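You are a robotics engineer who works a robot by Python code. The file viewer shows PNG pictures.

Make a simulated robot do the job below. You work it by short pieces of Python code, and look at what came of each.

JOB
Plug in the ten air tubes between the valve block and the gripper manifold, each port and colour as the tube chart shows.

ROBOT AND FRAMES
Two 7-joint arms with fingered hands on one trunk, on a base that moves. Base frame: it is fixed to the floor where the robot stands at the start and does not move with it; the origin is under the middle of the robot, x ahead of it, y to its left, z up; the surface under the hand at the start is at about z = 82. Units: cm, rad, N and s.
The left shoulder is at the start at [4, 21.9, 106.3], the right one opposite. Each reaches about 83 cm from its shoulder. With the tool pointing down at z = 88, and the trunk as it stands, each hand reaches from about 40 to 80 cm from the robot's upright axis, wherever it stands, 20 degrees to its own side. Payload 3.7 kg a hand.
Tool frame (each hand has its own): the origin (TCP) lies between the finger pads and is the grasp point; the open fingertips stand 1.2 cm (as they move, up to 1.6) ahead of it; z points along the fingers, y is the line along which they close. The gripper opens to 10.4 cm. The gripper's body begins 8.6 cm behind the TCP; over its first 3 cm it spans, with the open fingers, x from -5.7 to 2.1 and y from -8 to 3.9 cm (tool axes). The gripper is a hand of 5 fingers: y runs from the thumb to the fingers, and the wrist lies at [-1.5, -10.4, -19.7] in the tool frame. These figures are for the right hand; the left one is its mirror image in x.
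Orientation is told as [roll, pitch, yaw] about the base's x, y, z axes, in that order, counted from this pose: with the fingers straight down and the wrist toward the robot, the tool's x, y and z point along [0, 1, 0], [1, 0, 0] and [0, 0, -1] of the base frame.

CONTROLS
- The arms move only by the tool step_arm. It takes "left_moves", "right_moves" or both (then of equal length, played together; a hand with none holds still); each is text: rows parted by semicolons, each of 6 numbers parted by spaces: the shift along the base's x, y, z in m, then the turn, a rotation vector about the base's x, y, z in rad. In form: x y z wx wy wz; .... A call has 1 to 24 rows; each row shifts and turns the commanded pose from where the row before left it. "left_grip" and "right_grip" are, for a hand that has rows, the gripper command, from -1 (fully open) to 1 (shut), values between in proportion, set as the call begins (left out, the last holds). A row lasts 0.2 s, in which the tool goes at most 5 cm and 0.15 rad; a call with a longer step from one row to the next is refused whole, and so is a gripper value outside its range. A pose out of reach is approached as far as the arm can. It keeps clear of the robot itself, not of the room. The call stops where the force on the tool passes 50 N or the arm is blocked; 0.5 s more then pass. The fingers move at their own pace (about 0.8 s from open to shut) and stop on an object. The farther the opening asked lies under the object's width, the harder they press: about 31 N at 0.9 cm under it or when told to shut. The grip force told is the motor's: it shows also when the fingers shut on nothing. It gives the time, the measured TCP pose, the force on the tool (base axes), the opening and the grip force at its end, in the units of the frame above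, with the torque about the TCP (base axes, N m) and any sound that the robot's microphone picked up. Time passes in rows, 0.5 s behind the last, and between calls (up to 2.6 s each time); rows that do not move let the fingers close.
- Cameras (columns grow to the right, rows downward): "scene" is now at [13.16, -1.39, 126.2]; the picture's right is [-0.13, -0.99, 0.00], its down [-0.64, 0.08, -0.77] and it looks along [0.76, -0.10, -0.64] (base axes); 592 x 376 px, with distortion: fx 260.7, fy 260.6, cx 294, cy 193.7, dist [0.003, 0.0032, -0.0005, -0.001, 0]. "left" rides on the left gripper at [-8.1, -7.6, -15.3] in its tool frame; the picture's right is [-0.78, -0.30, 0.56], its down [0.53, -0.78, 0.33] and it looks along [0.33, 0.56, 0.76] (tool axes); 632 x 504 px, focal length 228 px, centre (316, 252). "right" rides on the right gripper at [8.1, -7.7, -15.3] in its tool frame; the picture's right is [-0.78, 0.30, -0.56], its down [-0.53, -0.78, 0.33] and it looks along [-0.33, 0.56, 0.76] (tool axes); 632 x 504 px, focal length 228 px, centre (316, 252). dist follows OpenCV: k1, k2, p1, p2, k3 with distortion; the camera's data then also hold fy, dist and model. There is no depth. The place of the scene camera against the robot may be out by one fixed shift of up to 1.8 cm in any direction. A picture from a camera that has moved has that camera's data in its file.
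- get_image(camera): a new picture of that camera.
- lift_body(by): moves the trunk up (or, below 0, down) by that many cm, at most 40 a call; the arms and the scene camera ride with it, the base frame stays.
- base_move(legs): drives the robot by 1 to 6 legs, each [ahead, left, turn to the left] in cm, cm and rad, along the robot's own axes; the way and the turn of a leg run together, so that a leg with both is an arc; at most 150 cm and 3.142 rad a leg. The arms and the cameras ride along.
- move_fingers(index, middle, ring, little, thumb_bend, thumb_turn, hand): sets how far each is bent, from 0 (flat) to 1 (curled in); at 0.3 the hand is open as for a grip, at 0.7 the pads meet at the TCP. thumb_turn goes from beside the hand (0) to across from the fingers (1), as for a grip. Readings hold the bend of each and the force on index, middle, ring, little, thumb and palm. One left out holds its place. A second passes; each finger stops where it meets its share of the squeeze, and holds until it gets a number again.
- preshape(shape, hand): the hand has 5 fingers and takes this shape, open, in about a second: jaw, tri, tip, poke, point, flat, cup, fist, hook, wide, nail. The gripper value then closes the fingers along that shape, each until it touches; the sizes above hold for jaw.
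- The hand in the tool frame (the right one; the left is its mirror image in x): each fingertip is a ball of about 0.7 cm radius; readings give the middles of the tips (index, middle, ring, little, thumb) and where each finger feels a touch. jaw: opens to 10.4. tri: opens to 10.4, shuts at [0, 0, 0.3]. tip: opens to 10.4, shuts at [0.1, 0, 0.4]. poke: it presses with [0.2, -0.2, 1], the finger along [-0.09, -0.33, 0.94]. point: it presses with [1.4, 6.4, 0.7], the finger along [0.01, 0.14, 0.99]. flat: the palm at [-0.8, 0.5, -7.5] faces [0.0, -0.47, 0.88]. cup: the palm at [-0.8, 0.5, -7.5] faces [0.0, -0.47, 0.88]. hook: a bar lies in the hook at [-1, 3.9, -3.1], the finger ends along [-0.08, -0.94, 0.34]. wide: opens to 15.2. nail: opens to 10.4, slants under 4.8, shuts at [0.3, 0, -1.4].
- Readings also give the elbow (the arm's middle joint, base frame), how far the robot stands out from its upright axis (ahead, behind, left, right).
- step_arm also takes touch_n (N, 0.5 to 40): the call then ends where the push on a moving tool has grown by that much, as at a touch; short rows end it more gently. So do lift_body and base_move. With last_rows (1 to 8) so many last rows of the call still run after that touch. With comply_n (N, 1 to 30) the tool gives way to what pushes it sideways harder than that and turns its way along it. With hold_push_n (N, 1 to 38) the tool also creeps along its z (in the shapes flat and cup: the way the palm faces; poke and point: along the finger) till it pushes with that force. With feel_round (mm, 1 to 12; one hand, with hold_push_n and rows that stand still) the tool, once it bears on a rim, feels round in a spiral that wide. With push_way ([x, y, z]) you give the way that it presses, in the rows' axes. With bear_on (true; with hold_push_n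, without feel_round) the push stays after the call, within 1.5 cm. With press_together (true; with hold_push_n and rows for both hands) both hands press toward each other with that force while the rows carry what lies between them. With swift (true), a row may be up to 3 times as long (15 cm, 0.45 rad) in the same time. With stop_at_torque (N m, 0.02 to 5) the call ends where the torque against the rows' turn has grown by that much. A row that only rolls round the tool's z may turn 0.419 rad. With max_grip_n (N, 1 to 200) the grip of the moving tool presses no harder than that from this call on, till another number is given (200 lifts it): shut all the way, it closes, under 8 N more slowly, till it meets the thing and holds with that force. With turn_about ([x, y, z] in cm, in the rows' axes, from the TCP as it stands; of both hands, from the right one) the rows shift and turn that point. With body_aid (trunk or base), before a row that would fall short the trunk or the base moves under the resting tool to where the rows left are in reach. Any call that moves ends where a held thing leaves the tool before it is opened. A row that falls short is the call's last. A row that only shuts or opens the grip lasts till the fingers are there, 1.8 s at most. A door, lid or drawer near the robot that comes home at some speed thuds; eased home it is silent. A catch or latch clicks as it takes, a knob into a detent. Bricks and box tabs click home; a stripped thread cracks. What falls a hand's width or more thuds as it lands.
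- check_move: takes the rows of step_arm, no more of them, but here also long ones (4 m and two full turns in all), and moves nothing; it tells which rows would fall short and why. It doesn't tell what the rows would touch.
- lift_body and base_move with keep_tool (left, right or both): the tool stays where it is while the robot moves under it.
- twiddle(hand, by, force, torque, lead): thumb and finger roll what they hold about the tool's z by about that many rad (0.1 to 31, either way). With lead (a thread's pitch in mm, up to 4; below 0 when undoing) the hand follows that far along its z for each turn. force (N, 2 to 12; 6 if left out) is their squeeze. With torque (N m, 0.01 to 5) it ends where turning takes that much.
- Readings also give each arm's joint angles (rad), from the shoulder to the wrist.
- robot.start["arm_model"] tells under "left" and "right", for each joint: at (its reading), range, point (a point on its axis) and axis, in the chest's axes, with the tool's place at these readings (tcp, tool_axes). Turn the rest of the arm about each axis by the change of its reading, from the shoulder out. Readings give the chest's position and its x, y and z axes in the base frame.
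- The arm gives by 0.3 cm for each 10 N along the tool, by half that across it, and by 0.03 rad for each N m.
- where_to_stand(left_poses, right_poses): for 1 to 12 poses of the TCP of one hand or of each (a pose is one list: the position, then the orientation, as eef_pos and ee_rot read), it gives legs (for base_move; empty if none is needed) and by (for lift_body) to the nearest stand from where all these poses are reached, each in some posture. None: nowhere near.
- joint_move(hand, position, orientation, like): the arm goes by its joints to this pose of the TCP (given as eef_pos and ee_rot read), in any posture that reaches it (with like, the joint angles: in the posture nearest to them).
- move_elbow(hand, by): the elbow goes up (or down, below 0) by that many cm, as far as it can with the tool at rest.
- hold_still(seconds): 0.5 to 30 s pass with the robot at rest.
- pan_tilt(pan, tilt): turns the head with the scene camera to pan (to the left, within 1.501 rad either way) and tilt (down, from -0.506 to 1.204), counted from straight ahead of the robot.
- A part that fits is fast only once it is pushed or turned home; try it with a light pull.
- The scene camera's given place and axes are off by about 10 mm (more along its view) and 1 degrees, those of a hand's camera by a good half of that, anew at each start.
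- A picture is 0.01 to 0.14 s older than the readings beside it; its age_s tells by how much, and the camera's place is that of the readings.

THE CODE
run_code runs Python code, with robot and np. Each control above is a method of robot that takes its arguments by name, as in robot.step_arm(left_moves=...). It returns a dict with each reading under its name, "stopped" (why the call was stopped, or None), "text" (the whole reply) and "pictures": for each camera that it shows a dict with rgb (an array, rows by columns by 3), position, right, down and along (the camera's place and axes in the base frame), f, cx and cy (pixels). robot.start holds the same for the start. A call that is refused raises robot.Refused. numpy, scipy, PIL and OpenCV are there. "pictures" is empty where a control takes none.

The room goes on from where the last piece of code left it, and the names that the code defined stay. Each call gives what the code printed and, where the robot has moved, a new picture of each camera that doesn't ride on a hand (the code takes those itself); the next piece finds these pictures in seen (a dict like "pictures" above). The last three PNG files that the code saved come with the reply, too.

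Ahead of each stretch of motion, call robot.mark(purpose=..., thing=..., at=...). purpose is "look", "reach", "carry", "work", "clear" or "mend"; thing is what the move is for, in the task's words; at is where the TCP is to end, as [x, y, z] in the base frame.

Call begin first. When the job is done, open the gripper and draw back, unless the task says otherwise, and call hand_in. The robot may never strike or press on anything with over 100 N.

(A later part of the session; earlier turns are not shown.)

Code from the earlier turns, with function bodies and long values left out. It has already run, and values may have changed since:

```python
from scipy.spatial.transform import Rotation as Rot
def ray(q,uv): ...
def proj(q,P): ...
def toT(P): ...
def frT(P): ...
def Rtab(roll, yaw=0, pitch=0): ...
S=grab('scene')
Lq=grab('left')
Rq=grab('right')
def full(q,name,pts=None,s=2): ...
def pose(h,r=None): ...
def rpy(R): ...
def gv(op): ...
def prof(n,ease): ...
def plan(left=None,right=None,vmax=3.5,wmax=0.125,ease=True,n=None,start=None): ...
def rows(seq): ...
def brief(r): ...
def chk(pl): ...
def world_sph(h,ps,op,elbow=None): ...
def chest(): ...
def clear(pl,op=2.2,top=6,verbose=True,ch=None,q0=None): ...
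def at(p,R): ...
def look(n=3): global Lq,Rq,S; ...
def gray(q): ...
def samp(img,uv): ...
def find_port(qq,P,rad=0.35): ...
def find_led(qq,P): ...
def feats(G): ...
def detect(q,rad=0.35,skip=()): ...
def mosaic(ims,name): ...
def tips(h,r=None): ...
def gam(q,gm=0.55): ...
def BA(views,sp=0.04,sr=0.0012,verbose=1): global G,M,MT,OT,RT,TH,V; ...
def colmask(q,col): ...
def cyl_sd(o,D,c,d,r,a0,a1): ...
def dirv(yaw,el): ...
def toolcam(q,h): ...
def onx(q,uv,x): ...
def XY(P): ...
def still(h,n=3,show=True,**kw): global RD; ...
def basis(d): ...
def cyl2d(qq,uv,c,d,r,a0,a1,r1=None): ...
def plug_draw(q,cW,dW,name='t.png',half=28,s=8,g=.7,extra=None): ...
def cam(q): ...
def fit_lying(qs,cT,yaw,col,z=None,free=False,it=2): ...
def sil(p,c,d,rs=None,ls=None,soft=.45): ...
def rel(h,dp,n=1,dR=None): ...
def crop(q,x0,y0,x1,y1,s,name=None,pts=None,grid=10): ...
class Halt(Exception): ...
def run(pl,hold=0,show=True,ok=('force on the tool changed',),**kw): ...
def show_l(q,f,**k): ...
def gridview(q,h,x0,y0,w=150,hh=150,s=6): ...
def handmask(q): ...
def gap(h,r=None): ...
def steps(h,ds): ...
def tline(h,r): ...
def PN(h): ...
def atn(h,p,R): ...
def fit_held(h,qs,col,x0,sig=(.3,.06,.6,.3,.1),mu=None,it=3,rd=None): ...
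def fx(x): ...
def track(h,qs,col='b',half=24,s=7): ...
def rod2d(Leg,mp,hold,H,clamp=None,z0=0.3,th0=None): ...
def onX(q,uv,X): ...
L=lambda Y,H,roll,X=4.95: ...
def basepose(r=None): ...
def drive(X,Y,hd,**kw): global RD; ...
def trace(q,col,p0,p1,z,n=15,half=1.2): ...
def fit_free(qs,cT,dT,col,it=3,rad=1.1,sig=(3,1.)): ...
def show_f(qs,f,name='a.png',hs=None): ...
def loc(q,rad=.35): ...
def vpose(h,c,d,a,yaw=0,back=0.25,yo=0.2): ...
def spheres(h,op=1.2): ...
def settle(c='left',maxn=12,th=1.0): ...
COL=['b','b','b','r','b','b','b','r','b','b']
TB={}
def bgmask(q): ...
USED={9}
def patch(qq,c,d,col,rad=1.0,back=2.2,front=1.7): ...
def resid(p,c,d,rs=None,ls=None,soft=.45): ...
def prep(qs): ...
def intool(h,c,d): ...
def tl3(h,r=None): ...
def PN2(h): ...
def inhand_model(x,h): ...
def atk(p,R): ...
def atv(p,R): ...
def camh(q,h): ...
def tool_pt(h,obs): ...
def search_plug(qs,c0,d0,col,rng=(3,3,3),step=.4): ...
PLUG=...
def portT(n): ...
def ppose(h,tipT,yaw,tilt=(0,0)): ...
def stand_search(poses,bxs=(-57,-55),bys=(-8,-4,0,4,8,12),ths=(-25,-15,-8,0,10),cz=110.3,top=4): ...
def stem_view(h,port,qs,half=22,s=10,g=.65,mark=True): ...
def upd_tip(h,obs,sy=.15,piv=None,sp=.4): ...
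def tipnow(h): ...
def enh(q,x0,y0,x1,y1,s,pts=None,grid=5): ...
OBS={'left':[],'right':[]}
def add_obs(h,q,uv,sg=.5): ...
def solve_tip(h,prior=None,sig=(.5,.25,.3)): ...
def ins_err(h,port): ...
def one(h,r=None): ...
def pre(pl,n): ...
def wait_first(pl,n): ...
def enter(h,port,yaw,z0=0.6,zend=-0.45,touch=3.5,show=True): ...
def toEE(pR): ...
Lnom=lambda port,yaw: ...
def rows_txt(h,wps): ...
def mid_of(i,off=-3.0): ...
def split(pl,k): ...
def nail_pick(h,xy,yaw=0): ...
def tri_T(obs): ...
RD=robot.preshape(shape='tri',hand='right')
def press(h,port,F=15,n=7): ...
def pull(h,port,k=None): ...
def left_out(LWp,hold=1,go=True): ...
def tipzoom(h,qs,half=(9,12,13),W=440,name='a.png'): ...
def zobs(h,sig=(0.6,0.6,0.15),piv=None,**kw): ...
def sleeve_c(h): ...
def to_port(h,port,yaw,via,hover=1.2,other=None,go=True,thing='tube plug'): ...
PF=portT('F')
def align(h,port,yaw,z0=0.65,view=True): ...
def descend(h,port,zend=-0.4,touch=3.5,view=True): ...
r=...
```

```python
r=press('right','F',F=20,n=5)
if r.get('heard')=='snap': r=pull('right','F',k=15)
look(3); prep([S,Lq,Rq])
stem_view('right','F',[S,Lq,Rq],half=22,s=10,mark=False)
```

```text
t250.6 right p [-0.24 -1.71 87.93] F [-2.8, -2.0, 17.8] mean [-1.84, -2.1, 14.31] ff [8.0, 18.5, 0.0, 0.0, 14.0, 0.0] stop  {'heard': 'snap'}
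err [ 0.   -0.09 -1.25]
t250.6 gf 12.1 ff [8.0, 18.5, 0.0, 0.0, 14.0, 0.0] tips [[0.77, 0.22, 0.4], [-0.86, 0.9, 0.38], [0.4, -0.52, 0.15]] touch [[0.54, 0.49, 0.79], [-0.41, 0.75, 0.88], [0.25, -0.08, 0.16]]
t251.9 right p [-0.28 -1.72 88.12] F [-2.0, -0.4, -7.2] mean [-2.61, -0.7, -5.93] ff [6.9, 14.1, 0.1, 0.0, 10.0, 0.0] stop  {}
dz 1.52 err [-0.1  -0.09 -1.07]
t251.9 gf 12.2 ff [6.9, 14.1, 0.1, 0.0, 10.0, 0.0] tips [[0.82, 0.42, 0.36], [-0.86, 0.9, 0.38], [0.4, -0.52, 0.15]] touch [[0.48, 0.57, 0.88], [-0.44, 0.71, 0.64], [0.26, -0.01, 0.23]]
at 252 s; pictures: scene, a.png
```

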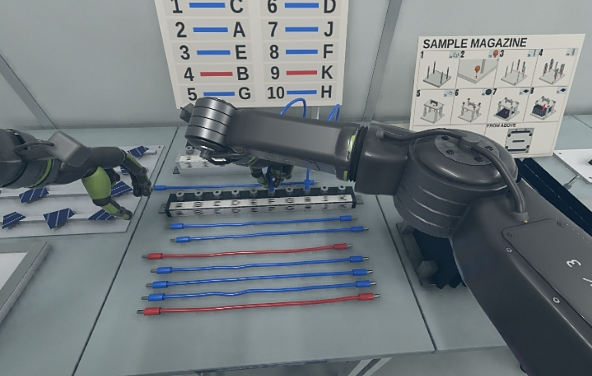

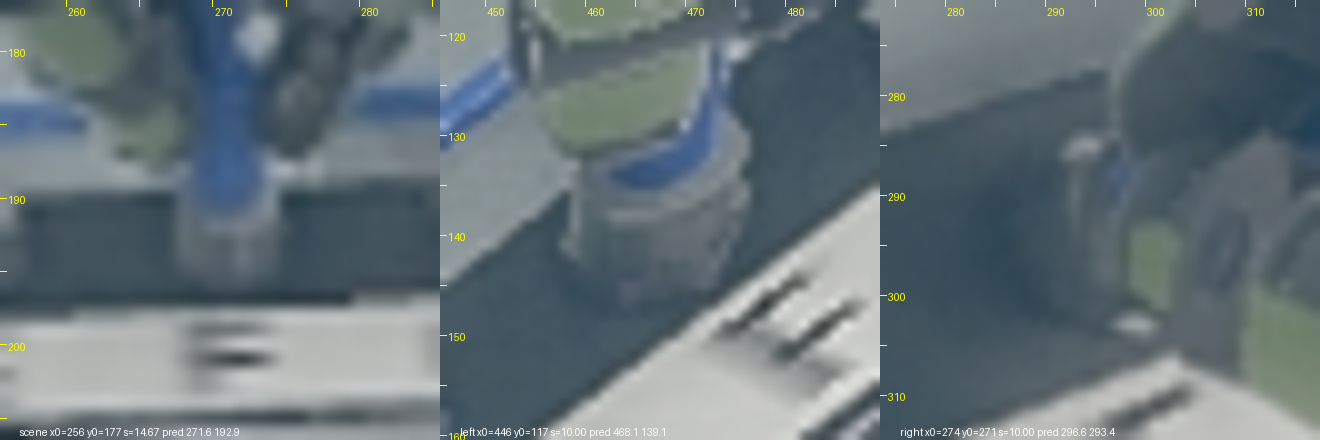

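```python
def right_out(i,LWp=None,off=-3.0,back=(-5,-2.0,4.5),go=True,thing='next tube'):
    m=mid_of(i,off); p0,R0=pose('right')
    HOV=atn('right',[m[0],m[1],87.0],Rtab(0))
    w2=p0+np.array(back); w3=(w2+HOV[0])/2; w3[2]=max(w3[2],HOV[0][2]+2.5)+1
    kw=dict(right=[(p0+[0,0,2.2],R0),(w2,Rtab(0,rpy(R0)[2]+10)),(w3,Rtab(0,-14)),HOV])
    if LWp is not None: kw['left']=[LWp]
    pl=plan(**kw); clear(pl,op=4,top=4); chk(pl)
    if not go: return pl
    robot.mark(purpose='clear',thing='plug seated in the manifold',at=list(frT(w2)))
    pl=wait_first(pl,2)
    r=run(pl,right_grip=gv(3.6),show=False); one('right',r)
    robot.mark(purpose='reach',thing=thing,at=list(frT(atn('right',[m[0],m[1],82.4],Rtab(0))[0])))
    global RD
    RD=robot.preshape(shape='nail',hand='right')
    look(2); prep([S,Lq,Rq])
    T=trace(Rq,COL[i],[m[0],m[1]+4],[m[0],m[1]-2],82.33,n=7); print(m,T.ravel(),'loc',Rq['e'][:3],len(Rq['obs']))
    full(Rq,'a.png',s=2)
    return T
T=right_out(7,thing='red tube for 9-K')
```

```text
rows 10 [((1.1, 'mdip', 0), ('r', 'mports')), ((2.4, 'mdip', 10), ('r', 'table')), ((2.5, 'ttip', 0), ('r', 'man')), ((5.8, 'cam/cam', 5), 'LR')] LR (5.8, 'cam/cam', 5) {'left': array([0.  , 0.24]), 'right': array([0.  , 0.15])}
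t255.8 right p [-23.89  -3.15  85.89] F [-0.8, 0.4, -0.6] mean None ff [0.1, 0.0, 0.0, 0.0, 0.1, 0.0] stop  {}
[-24.  -3.] [-23.99   1.   -24.01  -0.   -24.03  -1.   -24.04  -2.   -24.04  -3.   -24.04  -4.   -24.04  -5.  ] loc [-0.   -0.04  0.09] 9
at 257 s; pictures: scene, a.png
```

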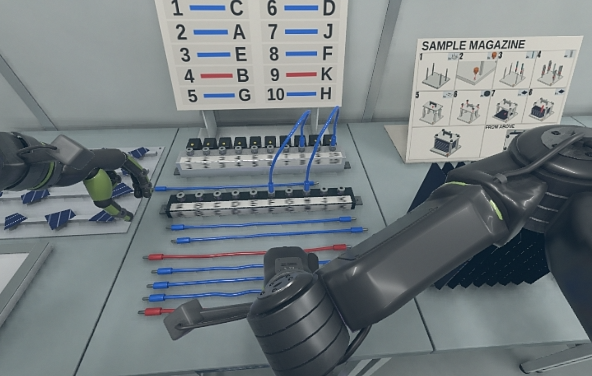

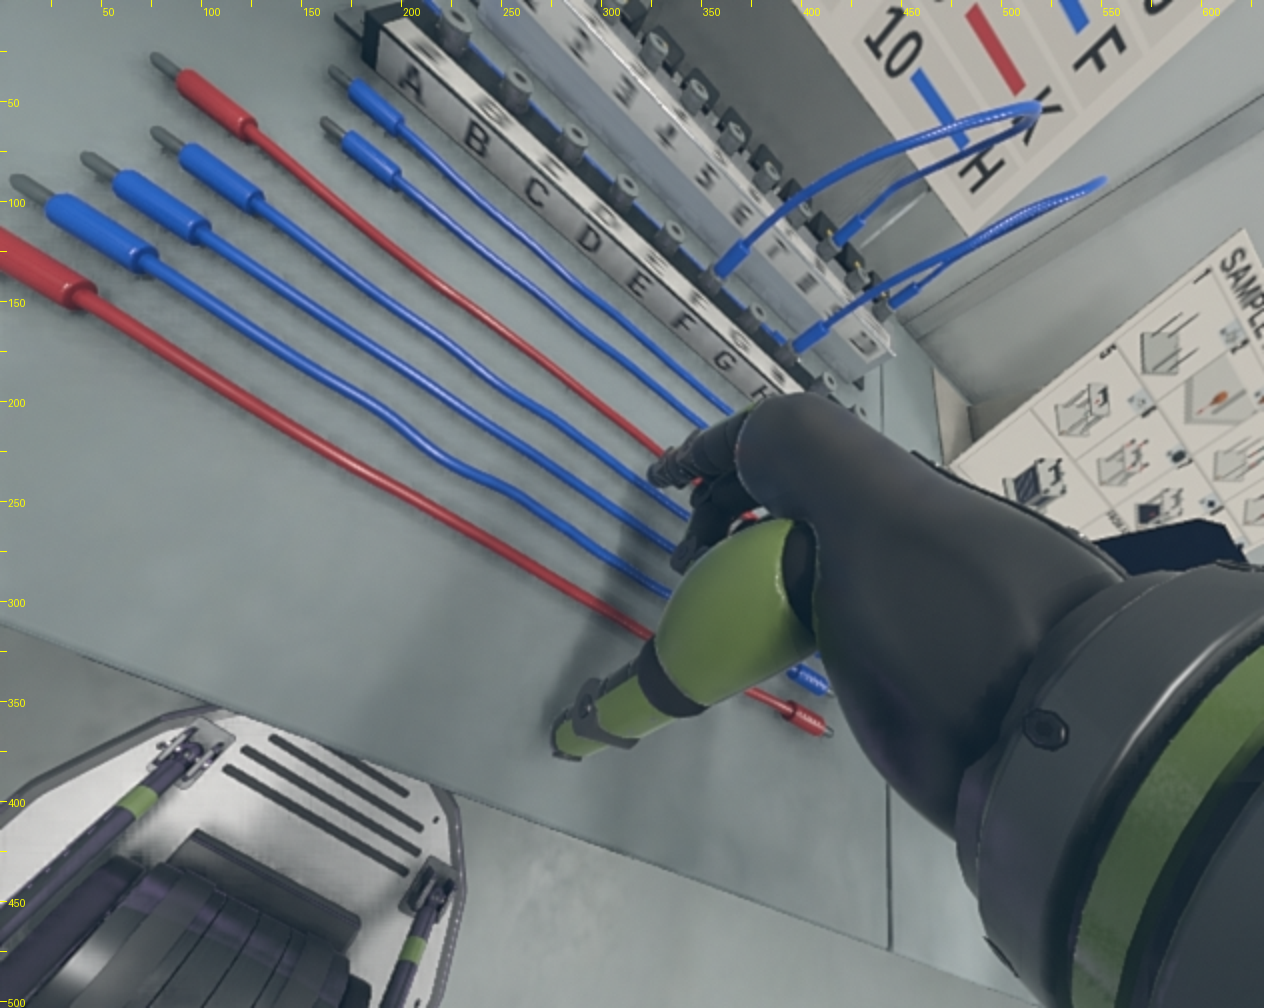

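```python
def lift_present(i,X=-10.5,Y=-3.5,Z=105,thing='tube'):
    USED.add(i)
    p,R=pose('right')
    UP=atn('right',[X,Y,Z],Rtab(5,0,10))
    robot.mark(purpose='carry',thing=thing+', lifted so its plugs hang',at=list(frT(UP[0])))
    r=run(steps('right',[[0,0,0.6],[0,0,0.9],[0,0,1.4]]),show=False) if False else None
    w=[(p+[0,0,2.5],R),(p+[0,0,13.5],R),(np.array([(2*p[0]+UP[0][0])/3,(p[1]+Y)/2,UP[0][2]-2]),Rtab(2,0,4)),UP]
    pl=plan(right=w,vmax=3.0)
    v=pl['right']; v=[v[0],(p+[0,0,0.6],R),(p+[0,0,1.5],R)]+[x for x in v[1:] if x[0][2]>p[2]+2.4]
    pl={'right':v}
    clear(pl,op=1,top=3); chk(pl)
    r=run(pl,hold=2,show=False); one('right',r)
    settle('left'); look(3); prep([S,Lq,Rq])
    pp=pose('right')[0]
    c0=pp+[-1,15,-12]; d0=np.array([0,0.55,-0.83])
    o=search_plug([S,Lq,Rq],c0,d0,COL[i],rng=(4,3,3)); print(o)
    f=fit_free([S,Lq,Rq],o[0],d0,COL[i]); print(f); show_f([S,Lq,Rq],f,'a.png')
    return f
r=nail_pick('right',[-24.04,-3.0])
f=lift_present(7,thing='red tube for 9-K')
```

```text
err [ 0.17  0.08 -0.17] op 2.22
t259.7 right p [-23.97  -3.28  81.54] F [0.4, -0.1, 1.5] mean None ff [0.0, 0.0, 0.0, 0.1, 0.0, 0.0] stop stopped in row 4 (right hand): the force on the tool changed {}
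t262.0 right p [-23.9   -3.24  81.66] F [0.3, -1.8, 2.4] mean [0.22, -0.27, 2.57] ff [0.0, 0.0, 0.0, 0.0, 0.0, 0.1] stop  {}
t262.0 gf 6.6 ff [0.0, 0.0, 0.0, 0.0, 0.0, 0.1] tips [[0.56, 0.22, -1.43], [-0.81, -0.46, -5.05], [0.29, -1.12, -1.48]] touch []
rows 13 [((0.2, 'tip2', 0), ('r', 'table')), ((6.7, 'elbow', 0), ('r', 'stack')), ((11.5, 'cam/cam', 10), 'LR')] LR (11.5, 'cam/cam', 10) {'left': array([0.  , 0.24]), 'right': array([0.  , 0.21])}
t265.4 right p [-10.71  -3.6  103.63] F [-0.1, -0.6, -0.1] mean [0.12, -0.03, -0.08] ff [0.1, 0.0, 0.0, 0.0, 0.0, 0.0] stop  {}
(array([-14.51,  10.4 ,  90.23]), np.float64(1.8786906517203945))
(array([-13.37,   8.36,  80.02]), array([ 0.14, -0.12, -0.98]), 0.25129549747010754)
at 265 s; pictures: scene, a.png
```

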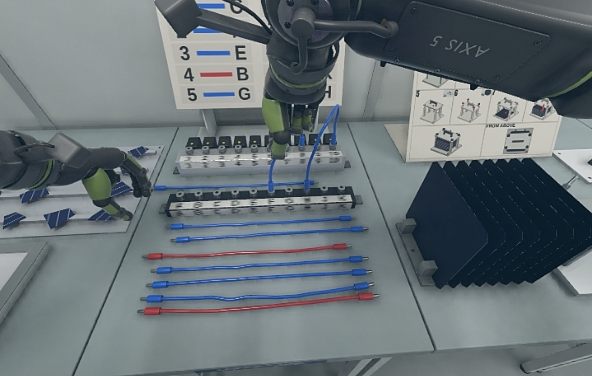

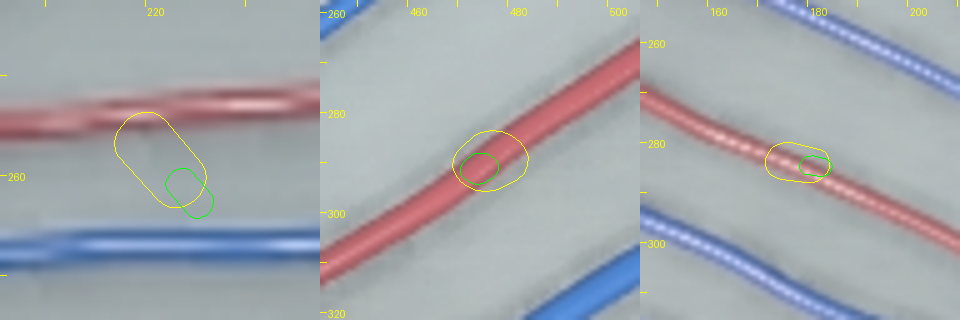

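```python
USED.discard(7)
full(Rq,'a.png',s=2); crop(S,120,235,400,330,4,'b.png')
for i in (7,6,5):
    X0=TB[i]['T'][:,0].mean()
    print(i,np.round(trace(S,COL[i],[X0,15],[X0,-15],82.33,n=11,half=1.3)[:,0],2))
    print(i,np.round(trace(Rq,COL[i],[X0,15],[X0,-15],82.33,n=11,half=1.3)[:,0],2))
```

```text
7 [-23.91 -24.19 -24.38 -24.37 -24.39 -24.35 -24.25 -24.15 -24.06 -23.89 -23.76]
7 [-24.03 -24.17 -24.37 -24.39 -24.39 -24.34 -24.26 -24.18 -24.08 -23.92 -23.87]
6 [-21.87 -22.02 -22.08 -22.52 -22.46 -22.55 -22.66 -22.65 -22.52 -22.4  -22.14]
6 [-21.92 -22.   -22.08 -22.52 -22.46 -22.59 -22.69 -22.69 -22.55 -22.41 -22.26]
5 [-19.14 -19.1  -19.06 -19.13 -19.02 -19.02 -19.04 -19.05 -19.06 -19.13 -19.16]
5 [-19.19 -19.07 -19.02 -19.03 -19.01 -19.02 -19.03 -19.05 -19.05 -19.11 -19.21]
at 265 s; pictures: a.png, b.png
```

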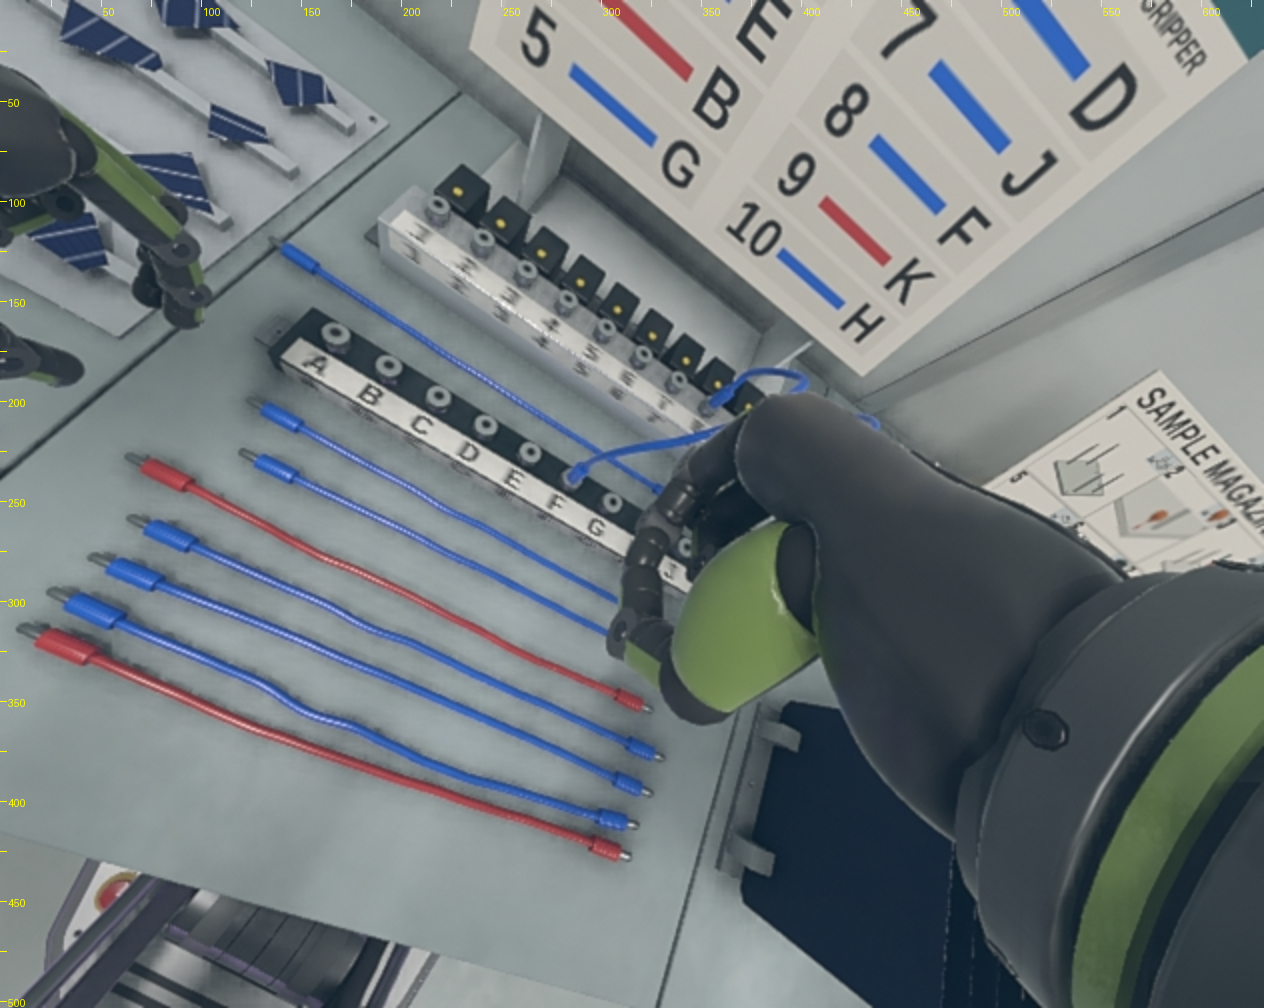

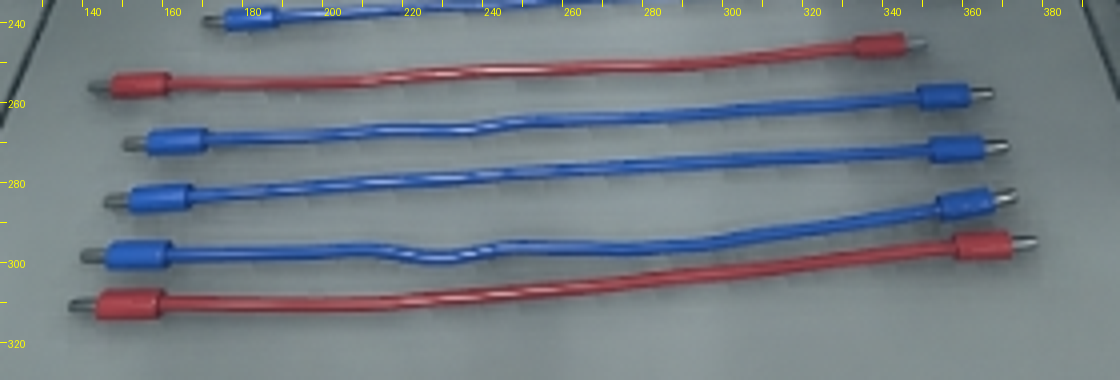

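```python
print(tl3('right'))
crop(Rq,280,220,400,370,6,'a.png')
ch=camh(Rq,'right')
print(ch.keys() if hasattr(ch,'keys') else ch)
def on_x(uv,x):
    p,R=pose('right'); q=cam(Rq)
    o=np.array(q['position']); d=ray(q,uv); d=np.array(d[1] if isinstance(d,tuple) else d).ravel()
    oT=R.T@(toT(o)-p); dT=R.T@(toT(o+d)-toT(o))
    return oT+dT*(x-oT[0])/dT[0]
for nm,uv,x in [('idx tip',(321,279),0.5),('idx DIP hub',(314.5,257),1.2),('idx DIP ctr',(323,258),0.5),('idx PIP',(341,231),0.9),('th tip',(317,296),0.26),('th IP hub',(306,322),1.1)]:
    print(nm,on_x(uv,x))
```

```text
t265.4 gf 7.2 ff [0.1, 0.0, 0.0, 0.0, 0.0, 0.0] tips [[0.56, 0.22, -1.43], [-0.76, -0.27, -5.88], [0.22, -0.77, -1.59]] touch []
dict_keys(['position', 'right', 'down', 'along', 'f', 'cx', 'cy', 'age_s', 'rgb', 'cam', 'rd', 'RD', 'obs', 'e', 'mb', 'mr', 'hm2', 'gray', 'bg'])
idx tip [ 0.5   0.12 -1.57]
idx DIP hub [ 1.2   2.17 -0.57]
idx DIP ctr [ 0.5   2.48 -0.7 ]
idx PIP [ 0.9   4.02 -2.96]
th tip [ 0.26 -1.16 -1.37]
th IP hub [ 1.1  -3.7  -2.66]
at 265 s; pictures: a.png
```

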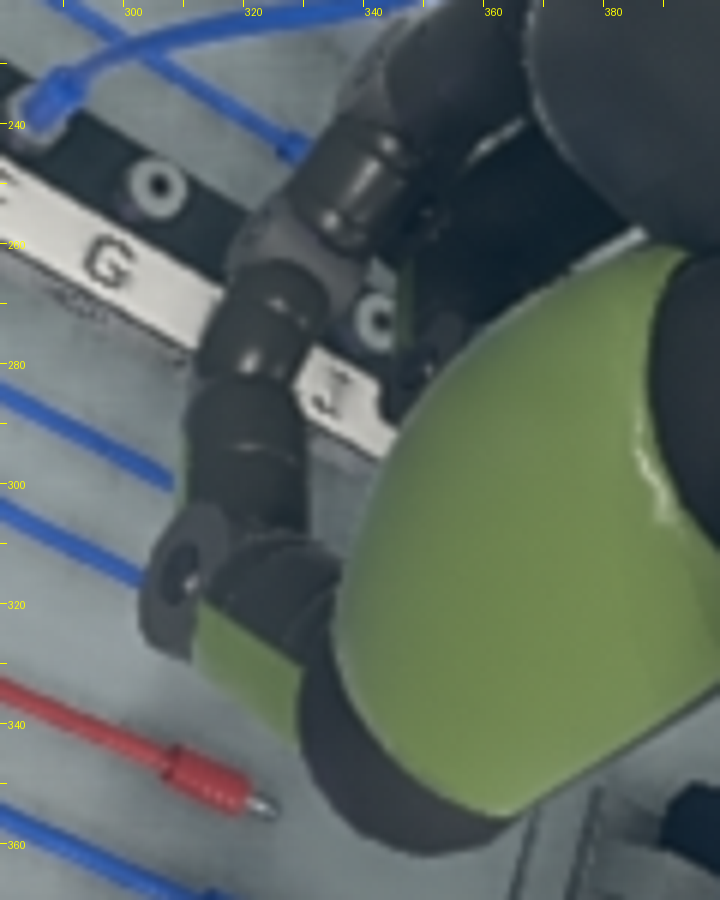

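```python
def rake_hover(i,xg,y,op=5.0):
    R=Rtab(0)
    H=(np.array([xg-3.15,y-0.3,86.3]),R)
    p,R0=pose('right')
    pl=plan(right=[((p+H[0])/2*[0,1,1]+[H[0][0]*0.8+p[0]*0.2,0,0],Rtab(1,0,3)),H]); clear(pl,op=5,top=2); chk(pl)
    r=run(pl,right_grip=gv(op),show=False); one('right',r); print(r['right_opening'],r['right_fingertips'])
    return r
robot.mark(purpose='mend',thing='red tube for 9-K, missed by the nails',at=list(frT([-26.6,-1.3,83.3])))
r=rake_hover(7,-23.48,-1.0)
```

```text
rows 9 [((4.9, 'tip2', 9), ('r', 'table')), ((10.4, 'cam/cam', 3), 'LR')] LR (10.4, 'cam/cam', 3) {'left': array([0.  , 0.23]), 'right': array([0. , 0.2])}
t267.7 right p [-26.68  -1.26  86.34] F [0.9, -0.1, -0.2] mean None ff [0.1, 0.1, 0.1, 0.1, 0.0, 0.0] stop  {}
5.0 [[0.05, 3.23, -1.17], [-0.79, -0.39, -4.71], [-2.47, -0.66, -5.52], [-3.68, -0.83, -6.24], [0.1, -3.3, -1.33]]
at 268 s; pictures: scene
```

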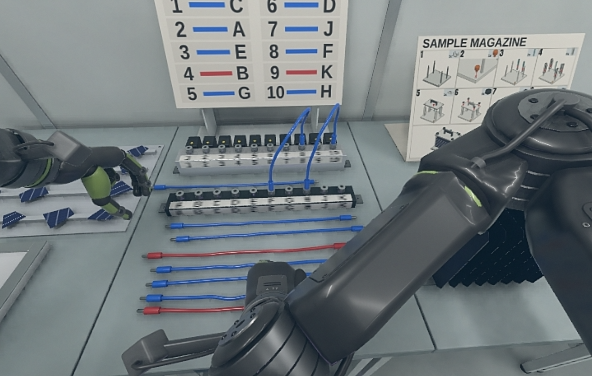

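```python
look(3); prep([S,Lq,Rq])
crop(Rq,250,200,400,380,6,'a.png')
print(RD['right_bend'])
```

```text
[0.58, 0.93, 0.95, 0.96, 0.38, 1.0]
at 268 s; pictures: a.png
```

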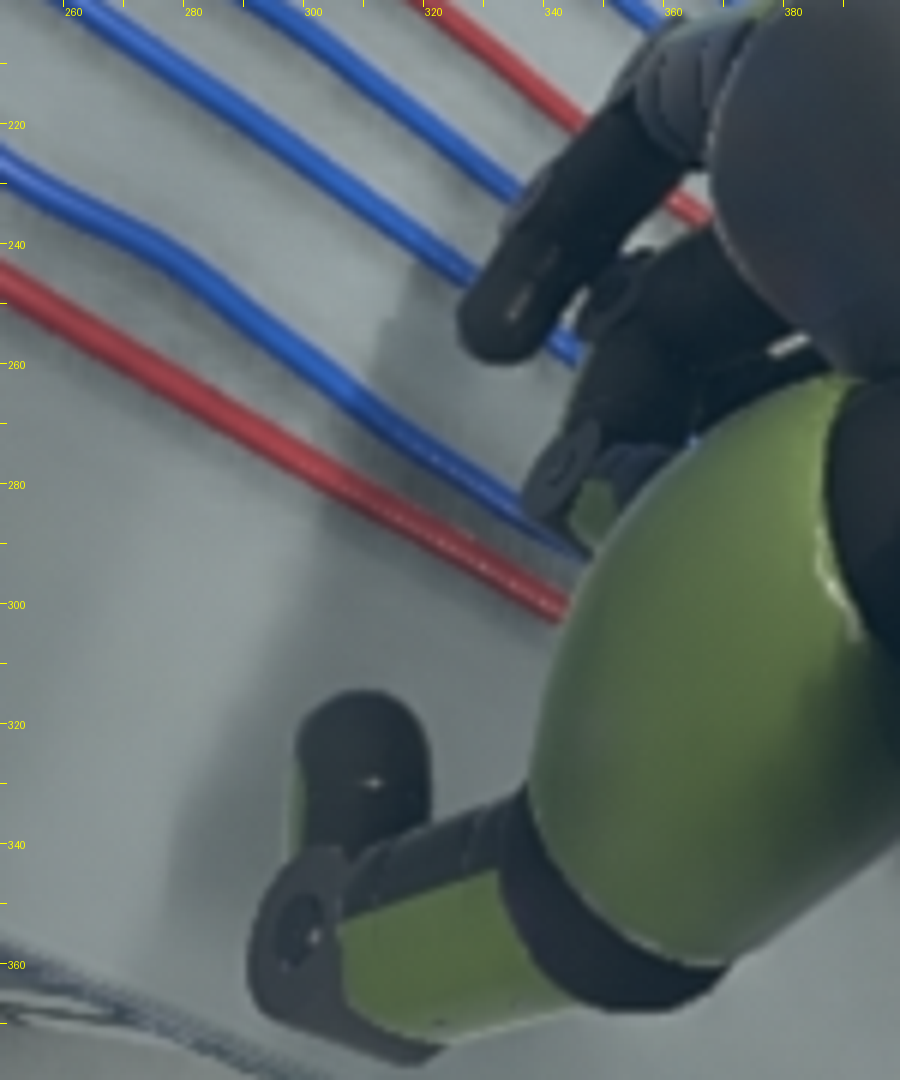

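```python
for nm,uv,x in [('idx tip',(332.5,252.5),0.05),('idx DIP hub',(337,233),0.9),('idx DIP ctr',(344,235),0.2)]:
    print(nm,on_x(uv,x))
Tr=trace(Rq,'r',[-24.3,2],[-24.3,-2],82.33,n=5); Tb=trace(Rq,'b',[-22.6,2],[-22.6,-2],82.33,n=5); print(Tr[:,0],Tb[:,0])
def idx_tip(h='right'):
    p,R=pose(h); return p+R@np.array(RD[h+'_fingertips'][0])
def rake(xt,y,dist=1.9):
    it=idx_tip(); tgt=np.array([xt+0.78,y,83.75]); print('idx',it)
    run(plan(right=[(pose('right')[0]+tgt-it,Rtab(0))],n=4),show=False)
    e=tgt-idx_tip(); print('err',e)
    r=run(steps('right',[[e[0],e[1],e[2]-0.25],[0,0,-0.3],[0,0,-0.25]]),touch_n=2,show=False); one('right',r); it=idx_tip(); print('idx',it)
    dz=82.92-it[2]
    r=run(steps('right',[[-dist*0.2,0,dz*0.5],[-dist*0.3,0,dz*0.5],[-dist*0.3,0,0],[-dist*0.2,0,0]]),show=False); one('right',r); print('idx',idx_tip())
robot.mark(purpose='work',thing='red tube for 9-K, raked clear of its neighbour',at=list(frT([-28.7,-1.3,81.8])))
rake(Tr[3,0],-1.0)
look(2); prep([S,Lq,Rq]); crop(Rq,200,160,400,380,5,'a.png')
print(trace(Rq,'r',[-26,4],[-26,-1],82.33,n=6,half=1.5)[:,0], trace(Rq,'b',[-22.6,5],[-22.6,1],82.33,n=5)[:,0])
```

```text
idx tip [ 0.05  3.36 -0.81]
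idx DIP hub [ 0.9   4.31 -2.08]
idx DIP ctr [ 0.2   4.63 -2.06]
[-24.37 -24.35 -24.33 -24.32 -24.28] [-22.41 -22.51 -22.6  -22.68 -22.8 ]
idx [-23.45  -1.23  87.5 ]
err [0.14 0.02 0.04]
t269.7 right p [-26.68  -1.02  81.8 ] F [0.0, 0.0, 0.5] mean None ff [0.0, 0.0, 0.1, 0.0, 0.1, 0.1] stop  {}
idx [-23.45  -0.96  82.97]
t270.9 right p [-28.54  -0.93  81.76] F [-0.1, -0.8, 0.9] mean None ff [0.0, 0.0, 0.0, 0.1, 0.1, 0.1] stop  {}
idx [-25.34  -0.89  83.15]
[-25.62 -25.7  -25.76 -25.82 -25.87 -25.91] [-22.71 -22.61 -22.44 -22.41 -22.52]
at 271 s; pictures: scene, a.png
```

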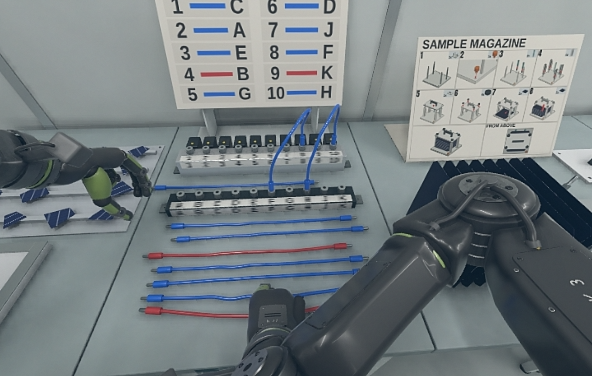

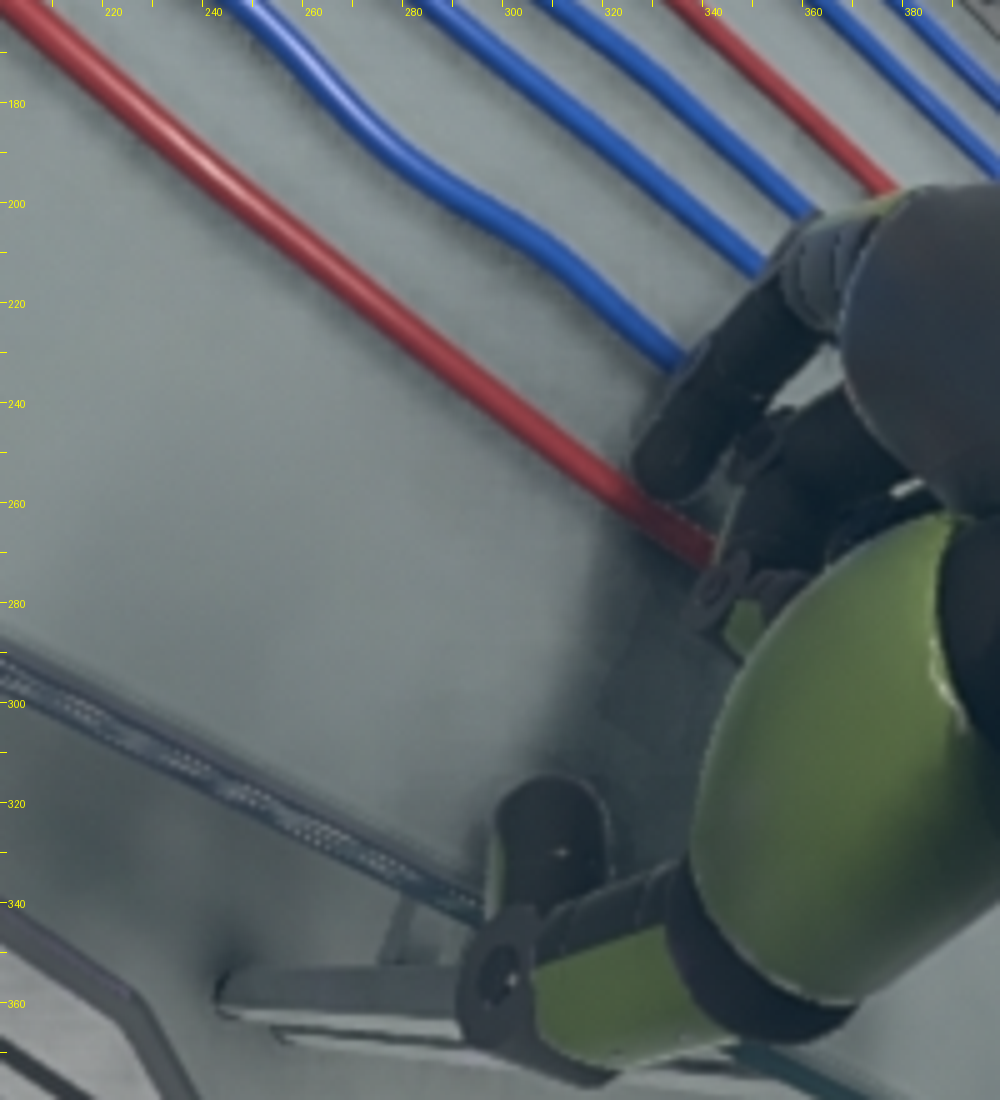

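```python
def nail_close(h='right',dy=0.0,dx=0.0):
    r=run(steps(h,[[dx/2,dy/2,-0.08],[dx/2,dy/2,-0.08]]),show=False,**{h+'_grip':gv(1.6)}); one(h,r); print(r[h+'_opening'],idx_tip(h))
    r=run(steps(h,[[0,0,-0.2],[0,0,-0.2],[0,0,-0.2]]),show=False,touch_n=2); one(h,r)
    r=still(h,4,show=False,max_grip_n=7,hold_push_n=2,push_way=[0,0,-1],**{h+'_grip':1}); one(h,r); print(tl3(h))
    return r
robot.mark(purpose='reach',thing='red tube for 9-K',at=list(frT(pose('right')[0]+[0.3,-1,-0.35])))
r=nail_close(dy=-1.0,dx=0.3)
look(2); A_=Rq
robot.mark(purpose='carry',thing='red tube for 9-K, lifted so its plugs hang',at=list(frT(atn('right',[-10.5,-3.5,105],Rtab(5,0,10))[0])))
r=run(steps('right',[[0,0,0.6],[0,0,0.9],[0,0,1.4],[0,0,1.4]]),show=False)
look(2); mosaic([crop(A_,240,220,380,360,4),crop(Rq,240,220,380,360,4)],'a.png')
```

```text
t272.7 right p [-28.28  -2.02  81.62] F [0.0, 0.6, 0.0] mean None ff [0.1, 0.0, 0.1, 0.1, 0.0, 0.0] stop  {}
1.62 [-26.94  -1.67  83.06]
t274.0 right p [-28.25  -2.04  81.42] F [0.1, 0.3, 1.8] mean None ff [0.0, 0.1, 0.0, 0.0, 0.0, 0.0] stop stopped in row 3 (right hand): the force on the tool changed {}
t276.1 right p [-28.29  -2.    81.42] F [0.5, -0.5, 2.5] mean [-0.1, -0.17, 1.5] ff [0.0, 0.0, 0.0, 0.0, 0.1, 0.0] stop  {}
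t276.1 gf 7.2 ff [0.0, 0.0, 0.0, 0.0, 0.1, 0.0] tips [[0.44, 0.32, -1.41], [-0.94, -0.43, -5.55], [0.19, -1.33, -1.51]] touch []
at 278 s; pictures: scene, a.png
```

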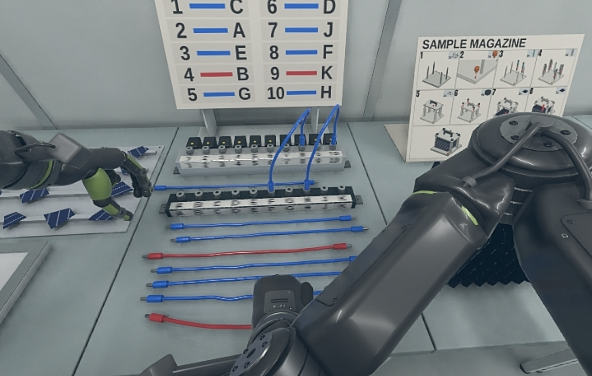

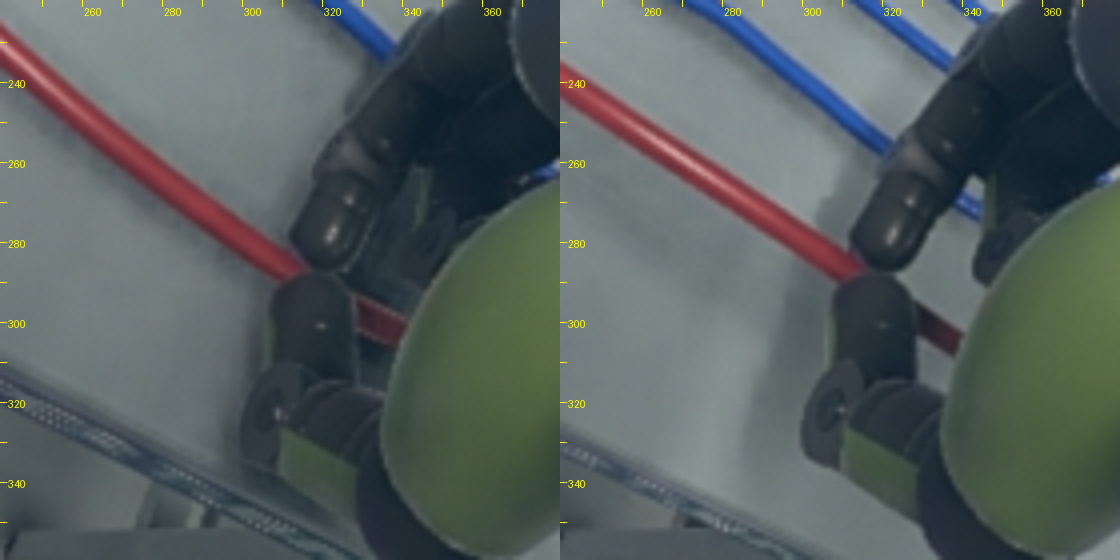

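```python
def lift_present(i,X=-10.5,Y=-3.5,Z=105,thing='tube',slow=False):
    USED.add(i)
    p,R=pose('right')
    UP=atn('right',[X,Y,Z],Rtab(5,0,10))
    robot.mark(purpose='carry',thing=thing+', lifted so its plugs hang',at=list(frT(UP[0])))
    w=[(np.array([p[0]+0.5,p[1],95.]),R),(np.array([(2*p[0]+UP[0][0])/3,(p[1]+Y)/2,UP[0][2]-2]),Rtab(2,0,4)),UP]
    pl=plan(right=w,vmax=3.0)
    if slow:
        v=pl['right']; pl={'right':[v[0],(p+[0,0,0.6],R),(p+[0,0,1.5],R)]+[x for x in v[1:] if x[0][2]>p[2]+2.4]}
    clear(pl,op=1,top=3); chk(pl)
    r=run(pl,hold=2,show=False); one('right',r)
    settle('left'); look(3); prep([S,Lq,Rq])
    pp=pose('right')[0]
    c0=pp+[-1,15,-11.5]; d0=np.array([0,0.55,-0.83])
    o=search_plug([S,Lq,Rq],c0,d0,COL[i],rng=(4,3,3)); print(o)
    f=fit_free([S,Lq,Rq],o[0],d0,COL[i]); print(f); show_f([S,Lq,Rq],f,'a.png')
    return f
f=lift_present(7,Y=-3.0,thing='red tube for 9-K')
```

```text
rows 12 [((4.1, 'tip2', 0), ('r', 'table')), ((11.4, 'cam/cam', 9), 'LR'), ((12.9, 'elbow', 0), ('r', 'stack'))] LR (11.4, 'cam/cam', 9) {'left': array([0.  , 0.23]), 'right': array([0.  , 0.13])}
t280.4 right p [-10.66  -2.87 103.48] F [-1.1, -0.3, 0.6] mean [0.58, -0.02, -0.25] ff [0.0, 0.0, 0.1, 0.0, 0.0, 0.0] stop  {}
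(array([-10.06,  11.13,  92.58]), np.float64(6.454618016769454))
(array([-9.87, 11.12, 92.63]), array([ 0.04,  0.56, -0.83]), 0.028240709917431335)
at 283 s; pictures: scene, a.png
```

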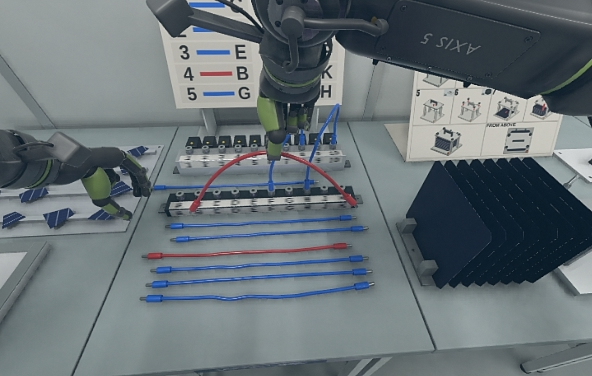

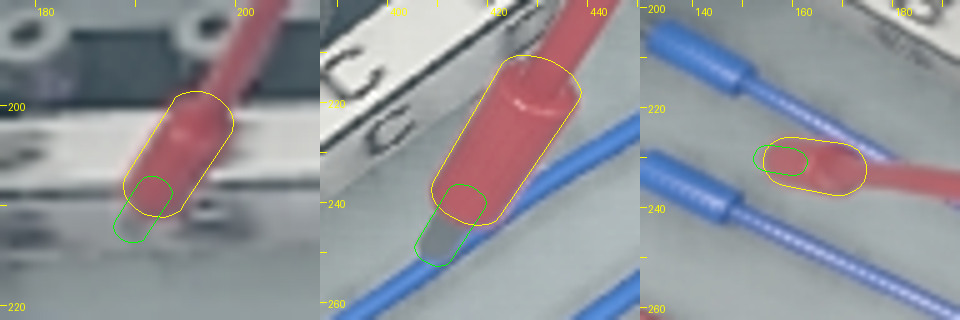

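```python
def own_shift(h,c,d,col):
    # 2D shift of the sleeve in the hand's own camera against the fit, given in tool axes
    q=Lq if h=='left' else Rq
    m=q['m'+col]; qc=cam(q)
    u=np.cross(d,[1,0,0]); u/=np.linalg.norm(u); v=np.cross(d,u)
    import cv2
    def sil(r,l0,l1,s=6):
        P=np.array([c+d*l+r*(np.cos(a)*u+np.sin(a)*v) for l in (l0,l1) for a in np.linspace(0,6.283,24)])
        uv=proj(qc,np.array([frT(x) for x in P])); return uv
    uv=sil(0.55,-1.2,1.2); c0=uv.mean(0); s=5; hf=30
    x0,y0=int(c0[0])-hf,int(c0[1])-hf
    M=cv2.resize(np.clip(m[y0:y0+2*hf,x0:x0+2*hf],0,1),None,fx=s,fy=s,interpolation=cv2.INTER_LINEAR)
    def mask(uv):
        a=np.zeros_like(M,np.uint8); cv2.fillConvexPoly(a,cv2.convexHull(np.round((uv-[x0,y0]+.5)*s-.5).astype(np.int32)),1); return a.astype(np.float32)
    A=mask(uv); B=cv2.dilate(A,np.ones((3*s+1,3*s+1),np.uint8))-A
    Tm=mask(sil(0.55,-4,-1.3)); B=B*(1-cv2.dilate(Tm,np.ones((2*s+1,2*s+1),np.uint8)))
    Ae=A-cv2.erode(A,np.ones((3*s+1,3*s+1),np.uint8))
    K=Ae/Ae.sum()-B/B.sum()+0.5*A/A.sum()
    best=max(((np.sum(np.roll(K,(dy,dx),(0,1))*M),dx,dy) for dx in range(-45,46,2) for dy in range(-45,46,2)))
    du,dv=best[1]/s,best[2]/s
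    dist=np.dot(frT(c)-np.array(qc['position']),qc['along'])
    dW=(du*np.array(qc['right'])+dv*np.array(qc['down']))*dist/qc['f']
    dT=toT(frT(c)+dW)-c; p,R=pose(h)
    los=c-toT(np.array(qc['position'])); los/=np.linalg.norm(los)
    dT=dT-los*np.dot(dT,d)/np.dot(los,d)      # take the shift as across the plug
    print('own cam shift px',du,dv,'score %.2f'%best[0],'tool',R.T@dT)
    return c+dT
def go_plug(h,f,col,a=20,yaw=0,back=0.25,thing='plug'):
    c,d=f[0],f[1]; sg=1 if h=='left' else -1
    gp=vpose(h,c,d,a,yaw=yaw,back=back,yo=0.1)
    gp=(gp[0]-sg*0.08*gp[1][:,0],gp[1])
    pre_=(gp[0]+sg*gp[1][:,0]*3.0,gp[1])
    pl=plan(**{h:[pre_,gp]},vmax=2.5); print(gp[0],rpy(gp[1])); o=clear(pl,op=3.5,top=3); chk(pl)
    robot.mark(purpose='reach',thing=thing,at=list(frT(gp[0])))
    r=run(pl,hold=1,show=False,**{h+'_grip':gv(2.8)}); one(h,r)
    settle(h); look(3); prep([S,Lq,Rq])
    c2=own_shift(h,c,d,col); print(intool(h,c2,d))
    show_f([Lq if h=='left' else Rq],(c2,d,0),'a.png')
    return c2,d
def close_plug(h,c2,d,zc=0.62):
    sg=1 if h=='left' else -1
    p,R=pose(h); ct=R.T@(c2-p); dt=R.T@d
    ax=ct+dt*(0.35-ct[2])/dt[2]
    sh=np.array([ax[0]-sg*0.07,ax[1]-0.1,0])+dt*(ct[2]-zc)
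    print('shift',sh)
    if np.linalg.norm(sh*[1,0.5,0.5])>0.12: run(steps(h,[R@sh]),show=False)
    r=still(h,4,show=False,max_grip_n=12,**{h+'_grip':gv(0.1)}); print(tl3(h))
    PLUG[h]={'tip':np.array([sg*0.2,0.1,3.3]),'d':np.array([sg*0.05,-0.08,1.]),'piv':np.array([0,0.35,0.4])}
    PLUG[h]['piv']=sleeve_c(h); OBS[h]=[]
    look(3); prep([S,Lq,Rq]); tipzoom(h,[S,Rq,Lq] if h=='left' else [S,Lq,Rq],half=(9,14,22))
c2,d2=go_plug('left',f,'r',a=21,yaw=-5,thing='left plug of the red tube for 9-K')
```

```text
[-9.99 10.83 93.16] [13.15  0.4  -4.73]
rows 6 [((1.7, 'cam/tip2', 6), 'LR'), ((8.5, 'itip', 6), ('l', 'man')), ((8.9, 'itip', 6), ('l', 'mports'))] LR (1.7, 'cam/tip2', 6) {'left': array([0.  , 0.17]), 'right': array([0.  , 0.56])}
t285.2 left p [-9.85 10.77 93.08] F [-0.5, 0.5, -0.2] mean None ff [0.1, 0.1, 0.0, 0.0, 0.0, 0.0] stop  {}
own cam shift px 0.6 0.2 score 0.85 tool [-0.04 -0.03  0.01]
centre [ 0.2  -0.08  0.54] dir [0.35 0.   0.94]; axis at z=.35: [ 0.13 -0.08], -0.20 from centre; a=20.7
at 285 s; pictures: scene, a.png
```

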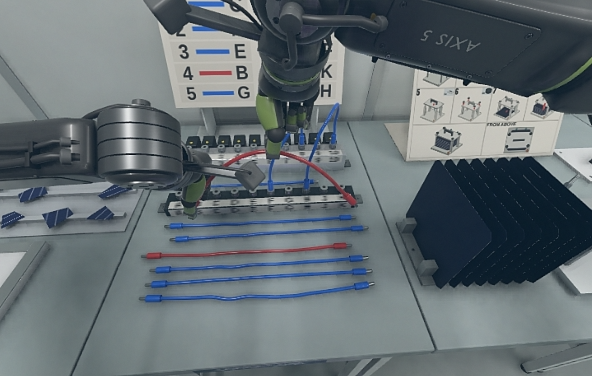

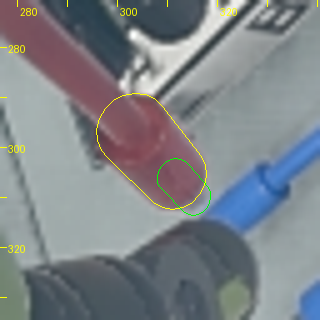

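```python
close_plug('left',c2,d2)
```

```text
shift [ 0.03 -0.18 -0.08]
t287.1 gf 8.3 ff [1.7, 7.2, 0.0, 0.1, 7.7, 0.1] tips [[-0.77, 0.3, 0.32], [0.81, 0.97, 0.51], [-0.27, -0.96, 0.31]] touch [[-0.52, 0.26, 0.1], [0.64, 0.63, 0.48], [0.05, -0.43, 0.3]]
scene x0,y0 185 205 s 24 offX 0 pred [194.4 213.8] -> picture [237. 222.]
right x0,y0 150 221 s 15 offX 432 pred [163.6 235.4] -> picture [644. 224.]
left x0,y0 303 282 s 10 offX 852 pred [325.3 304.1] -> picture [1080.  226.]
at 287 s; pictures: scene, a.png
```

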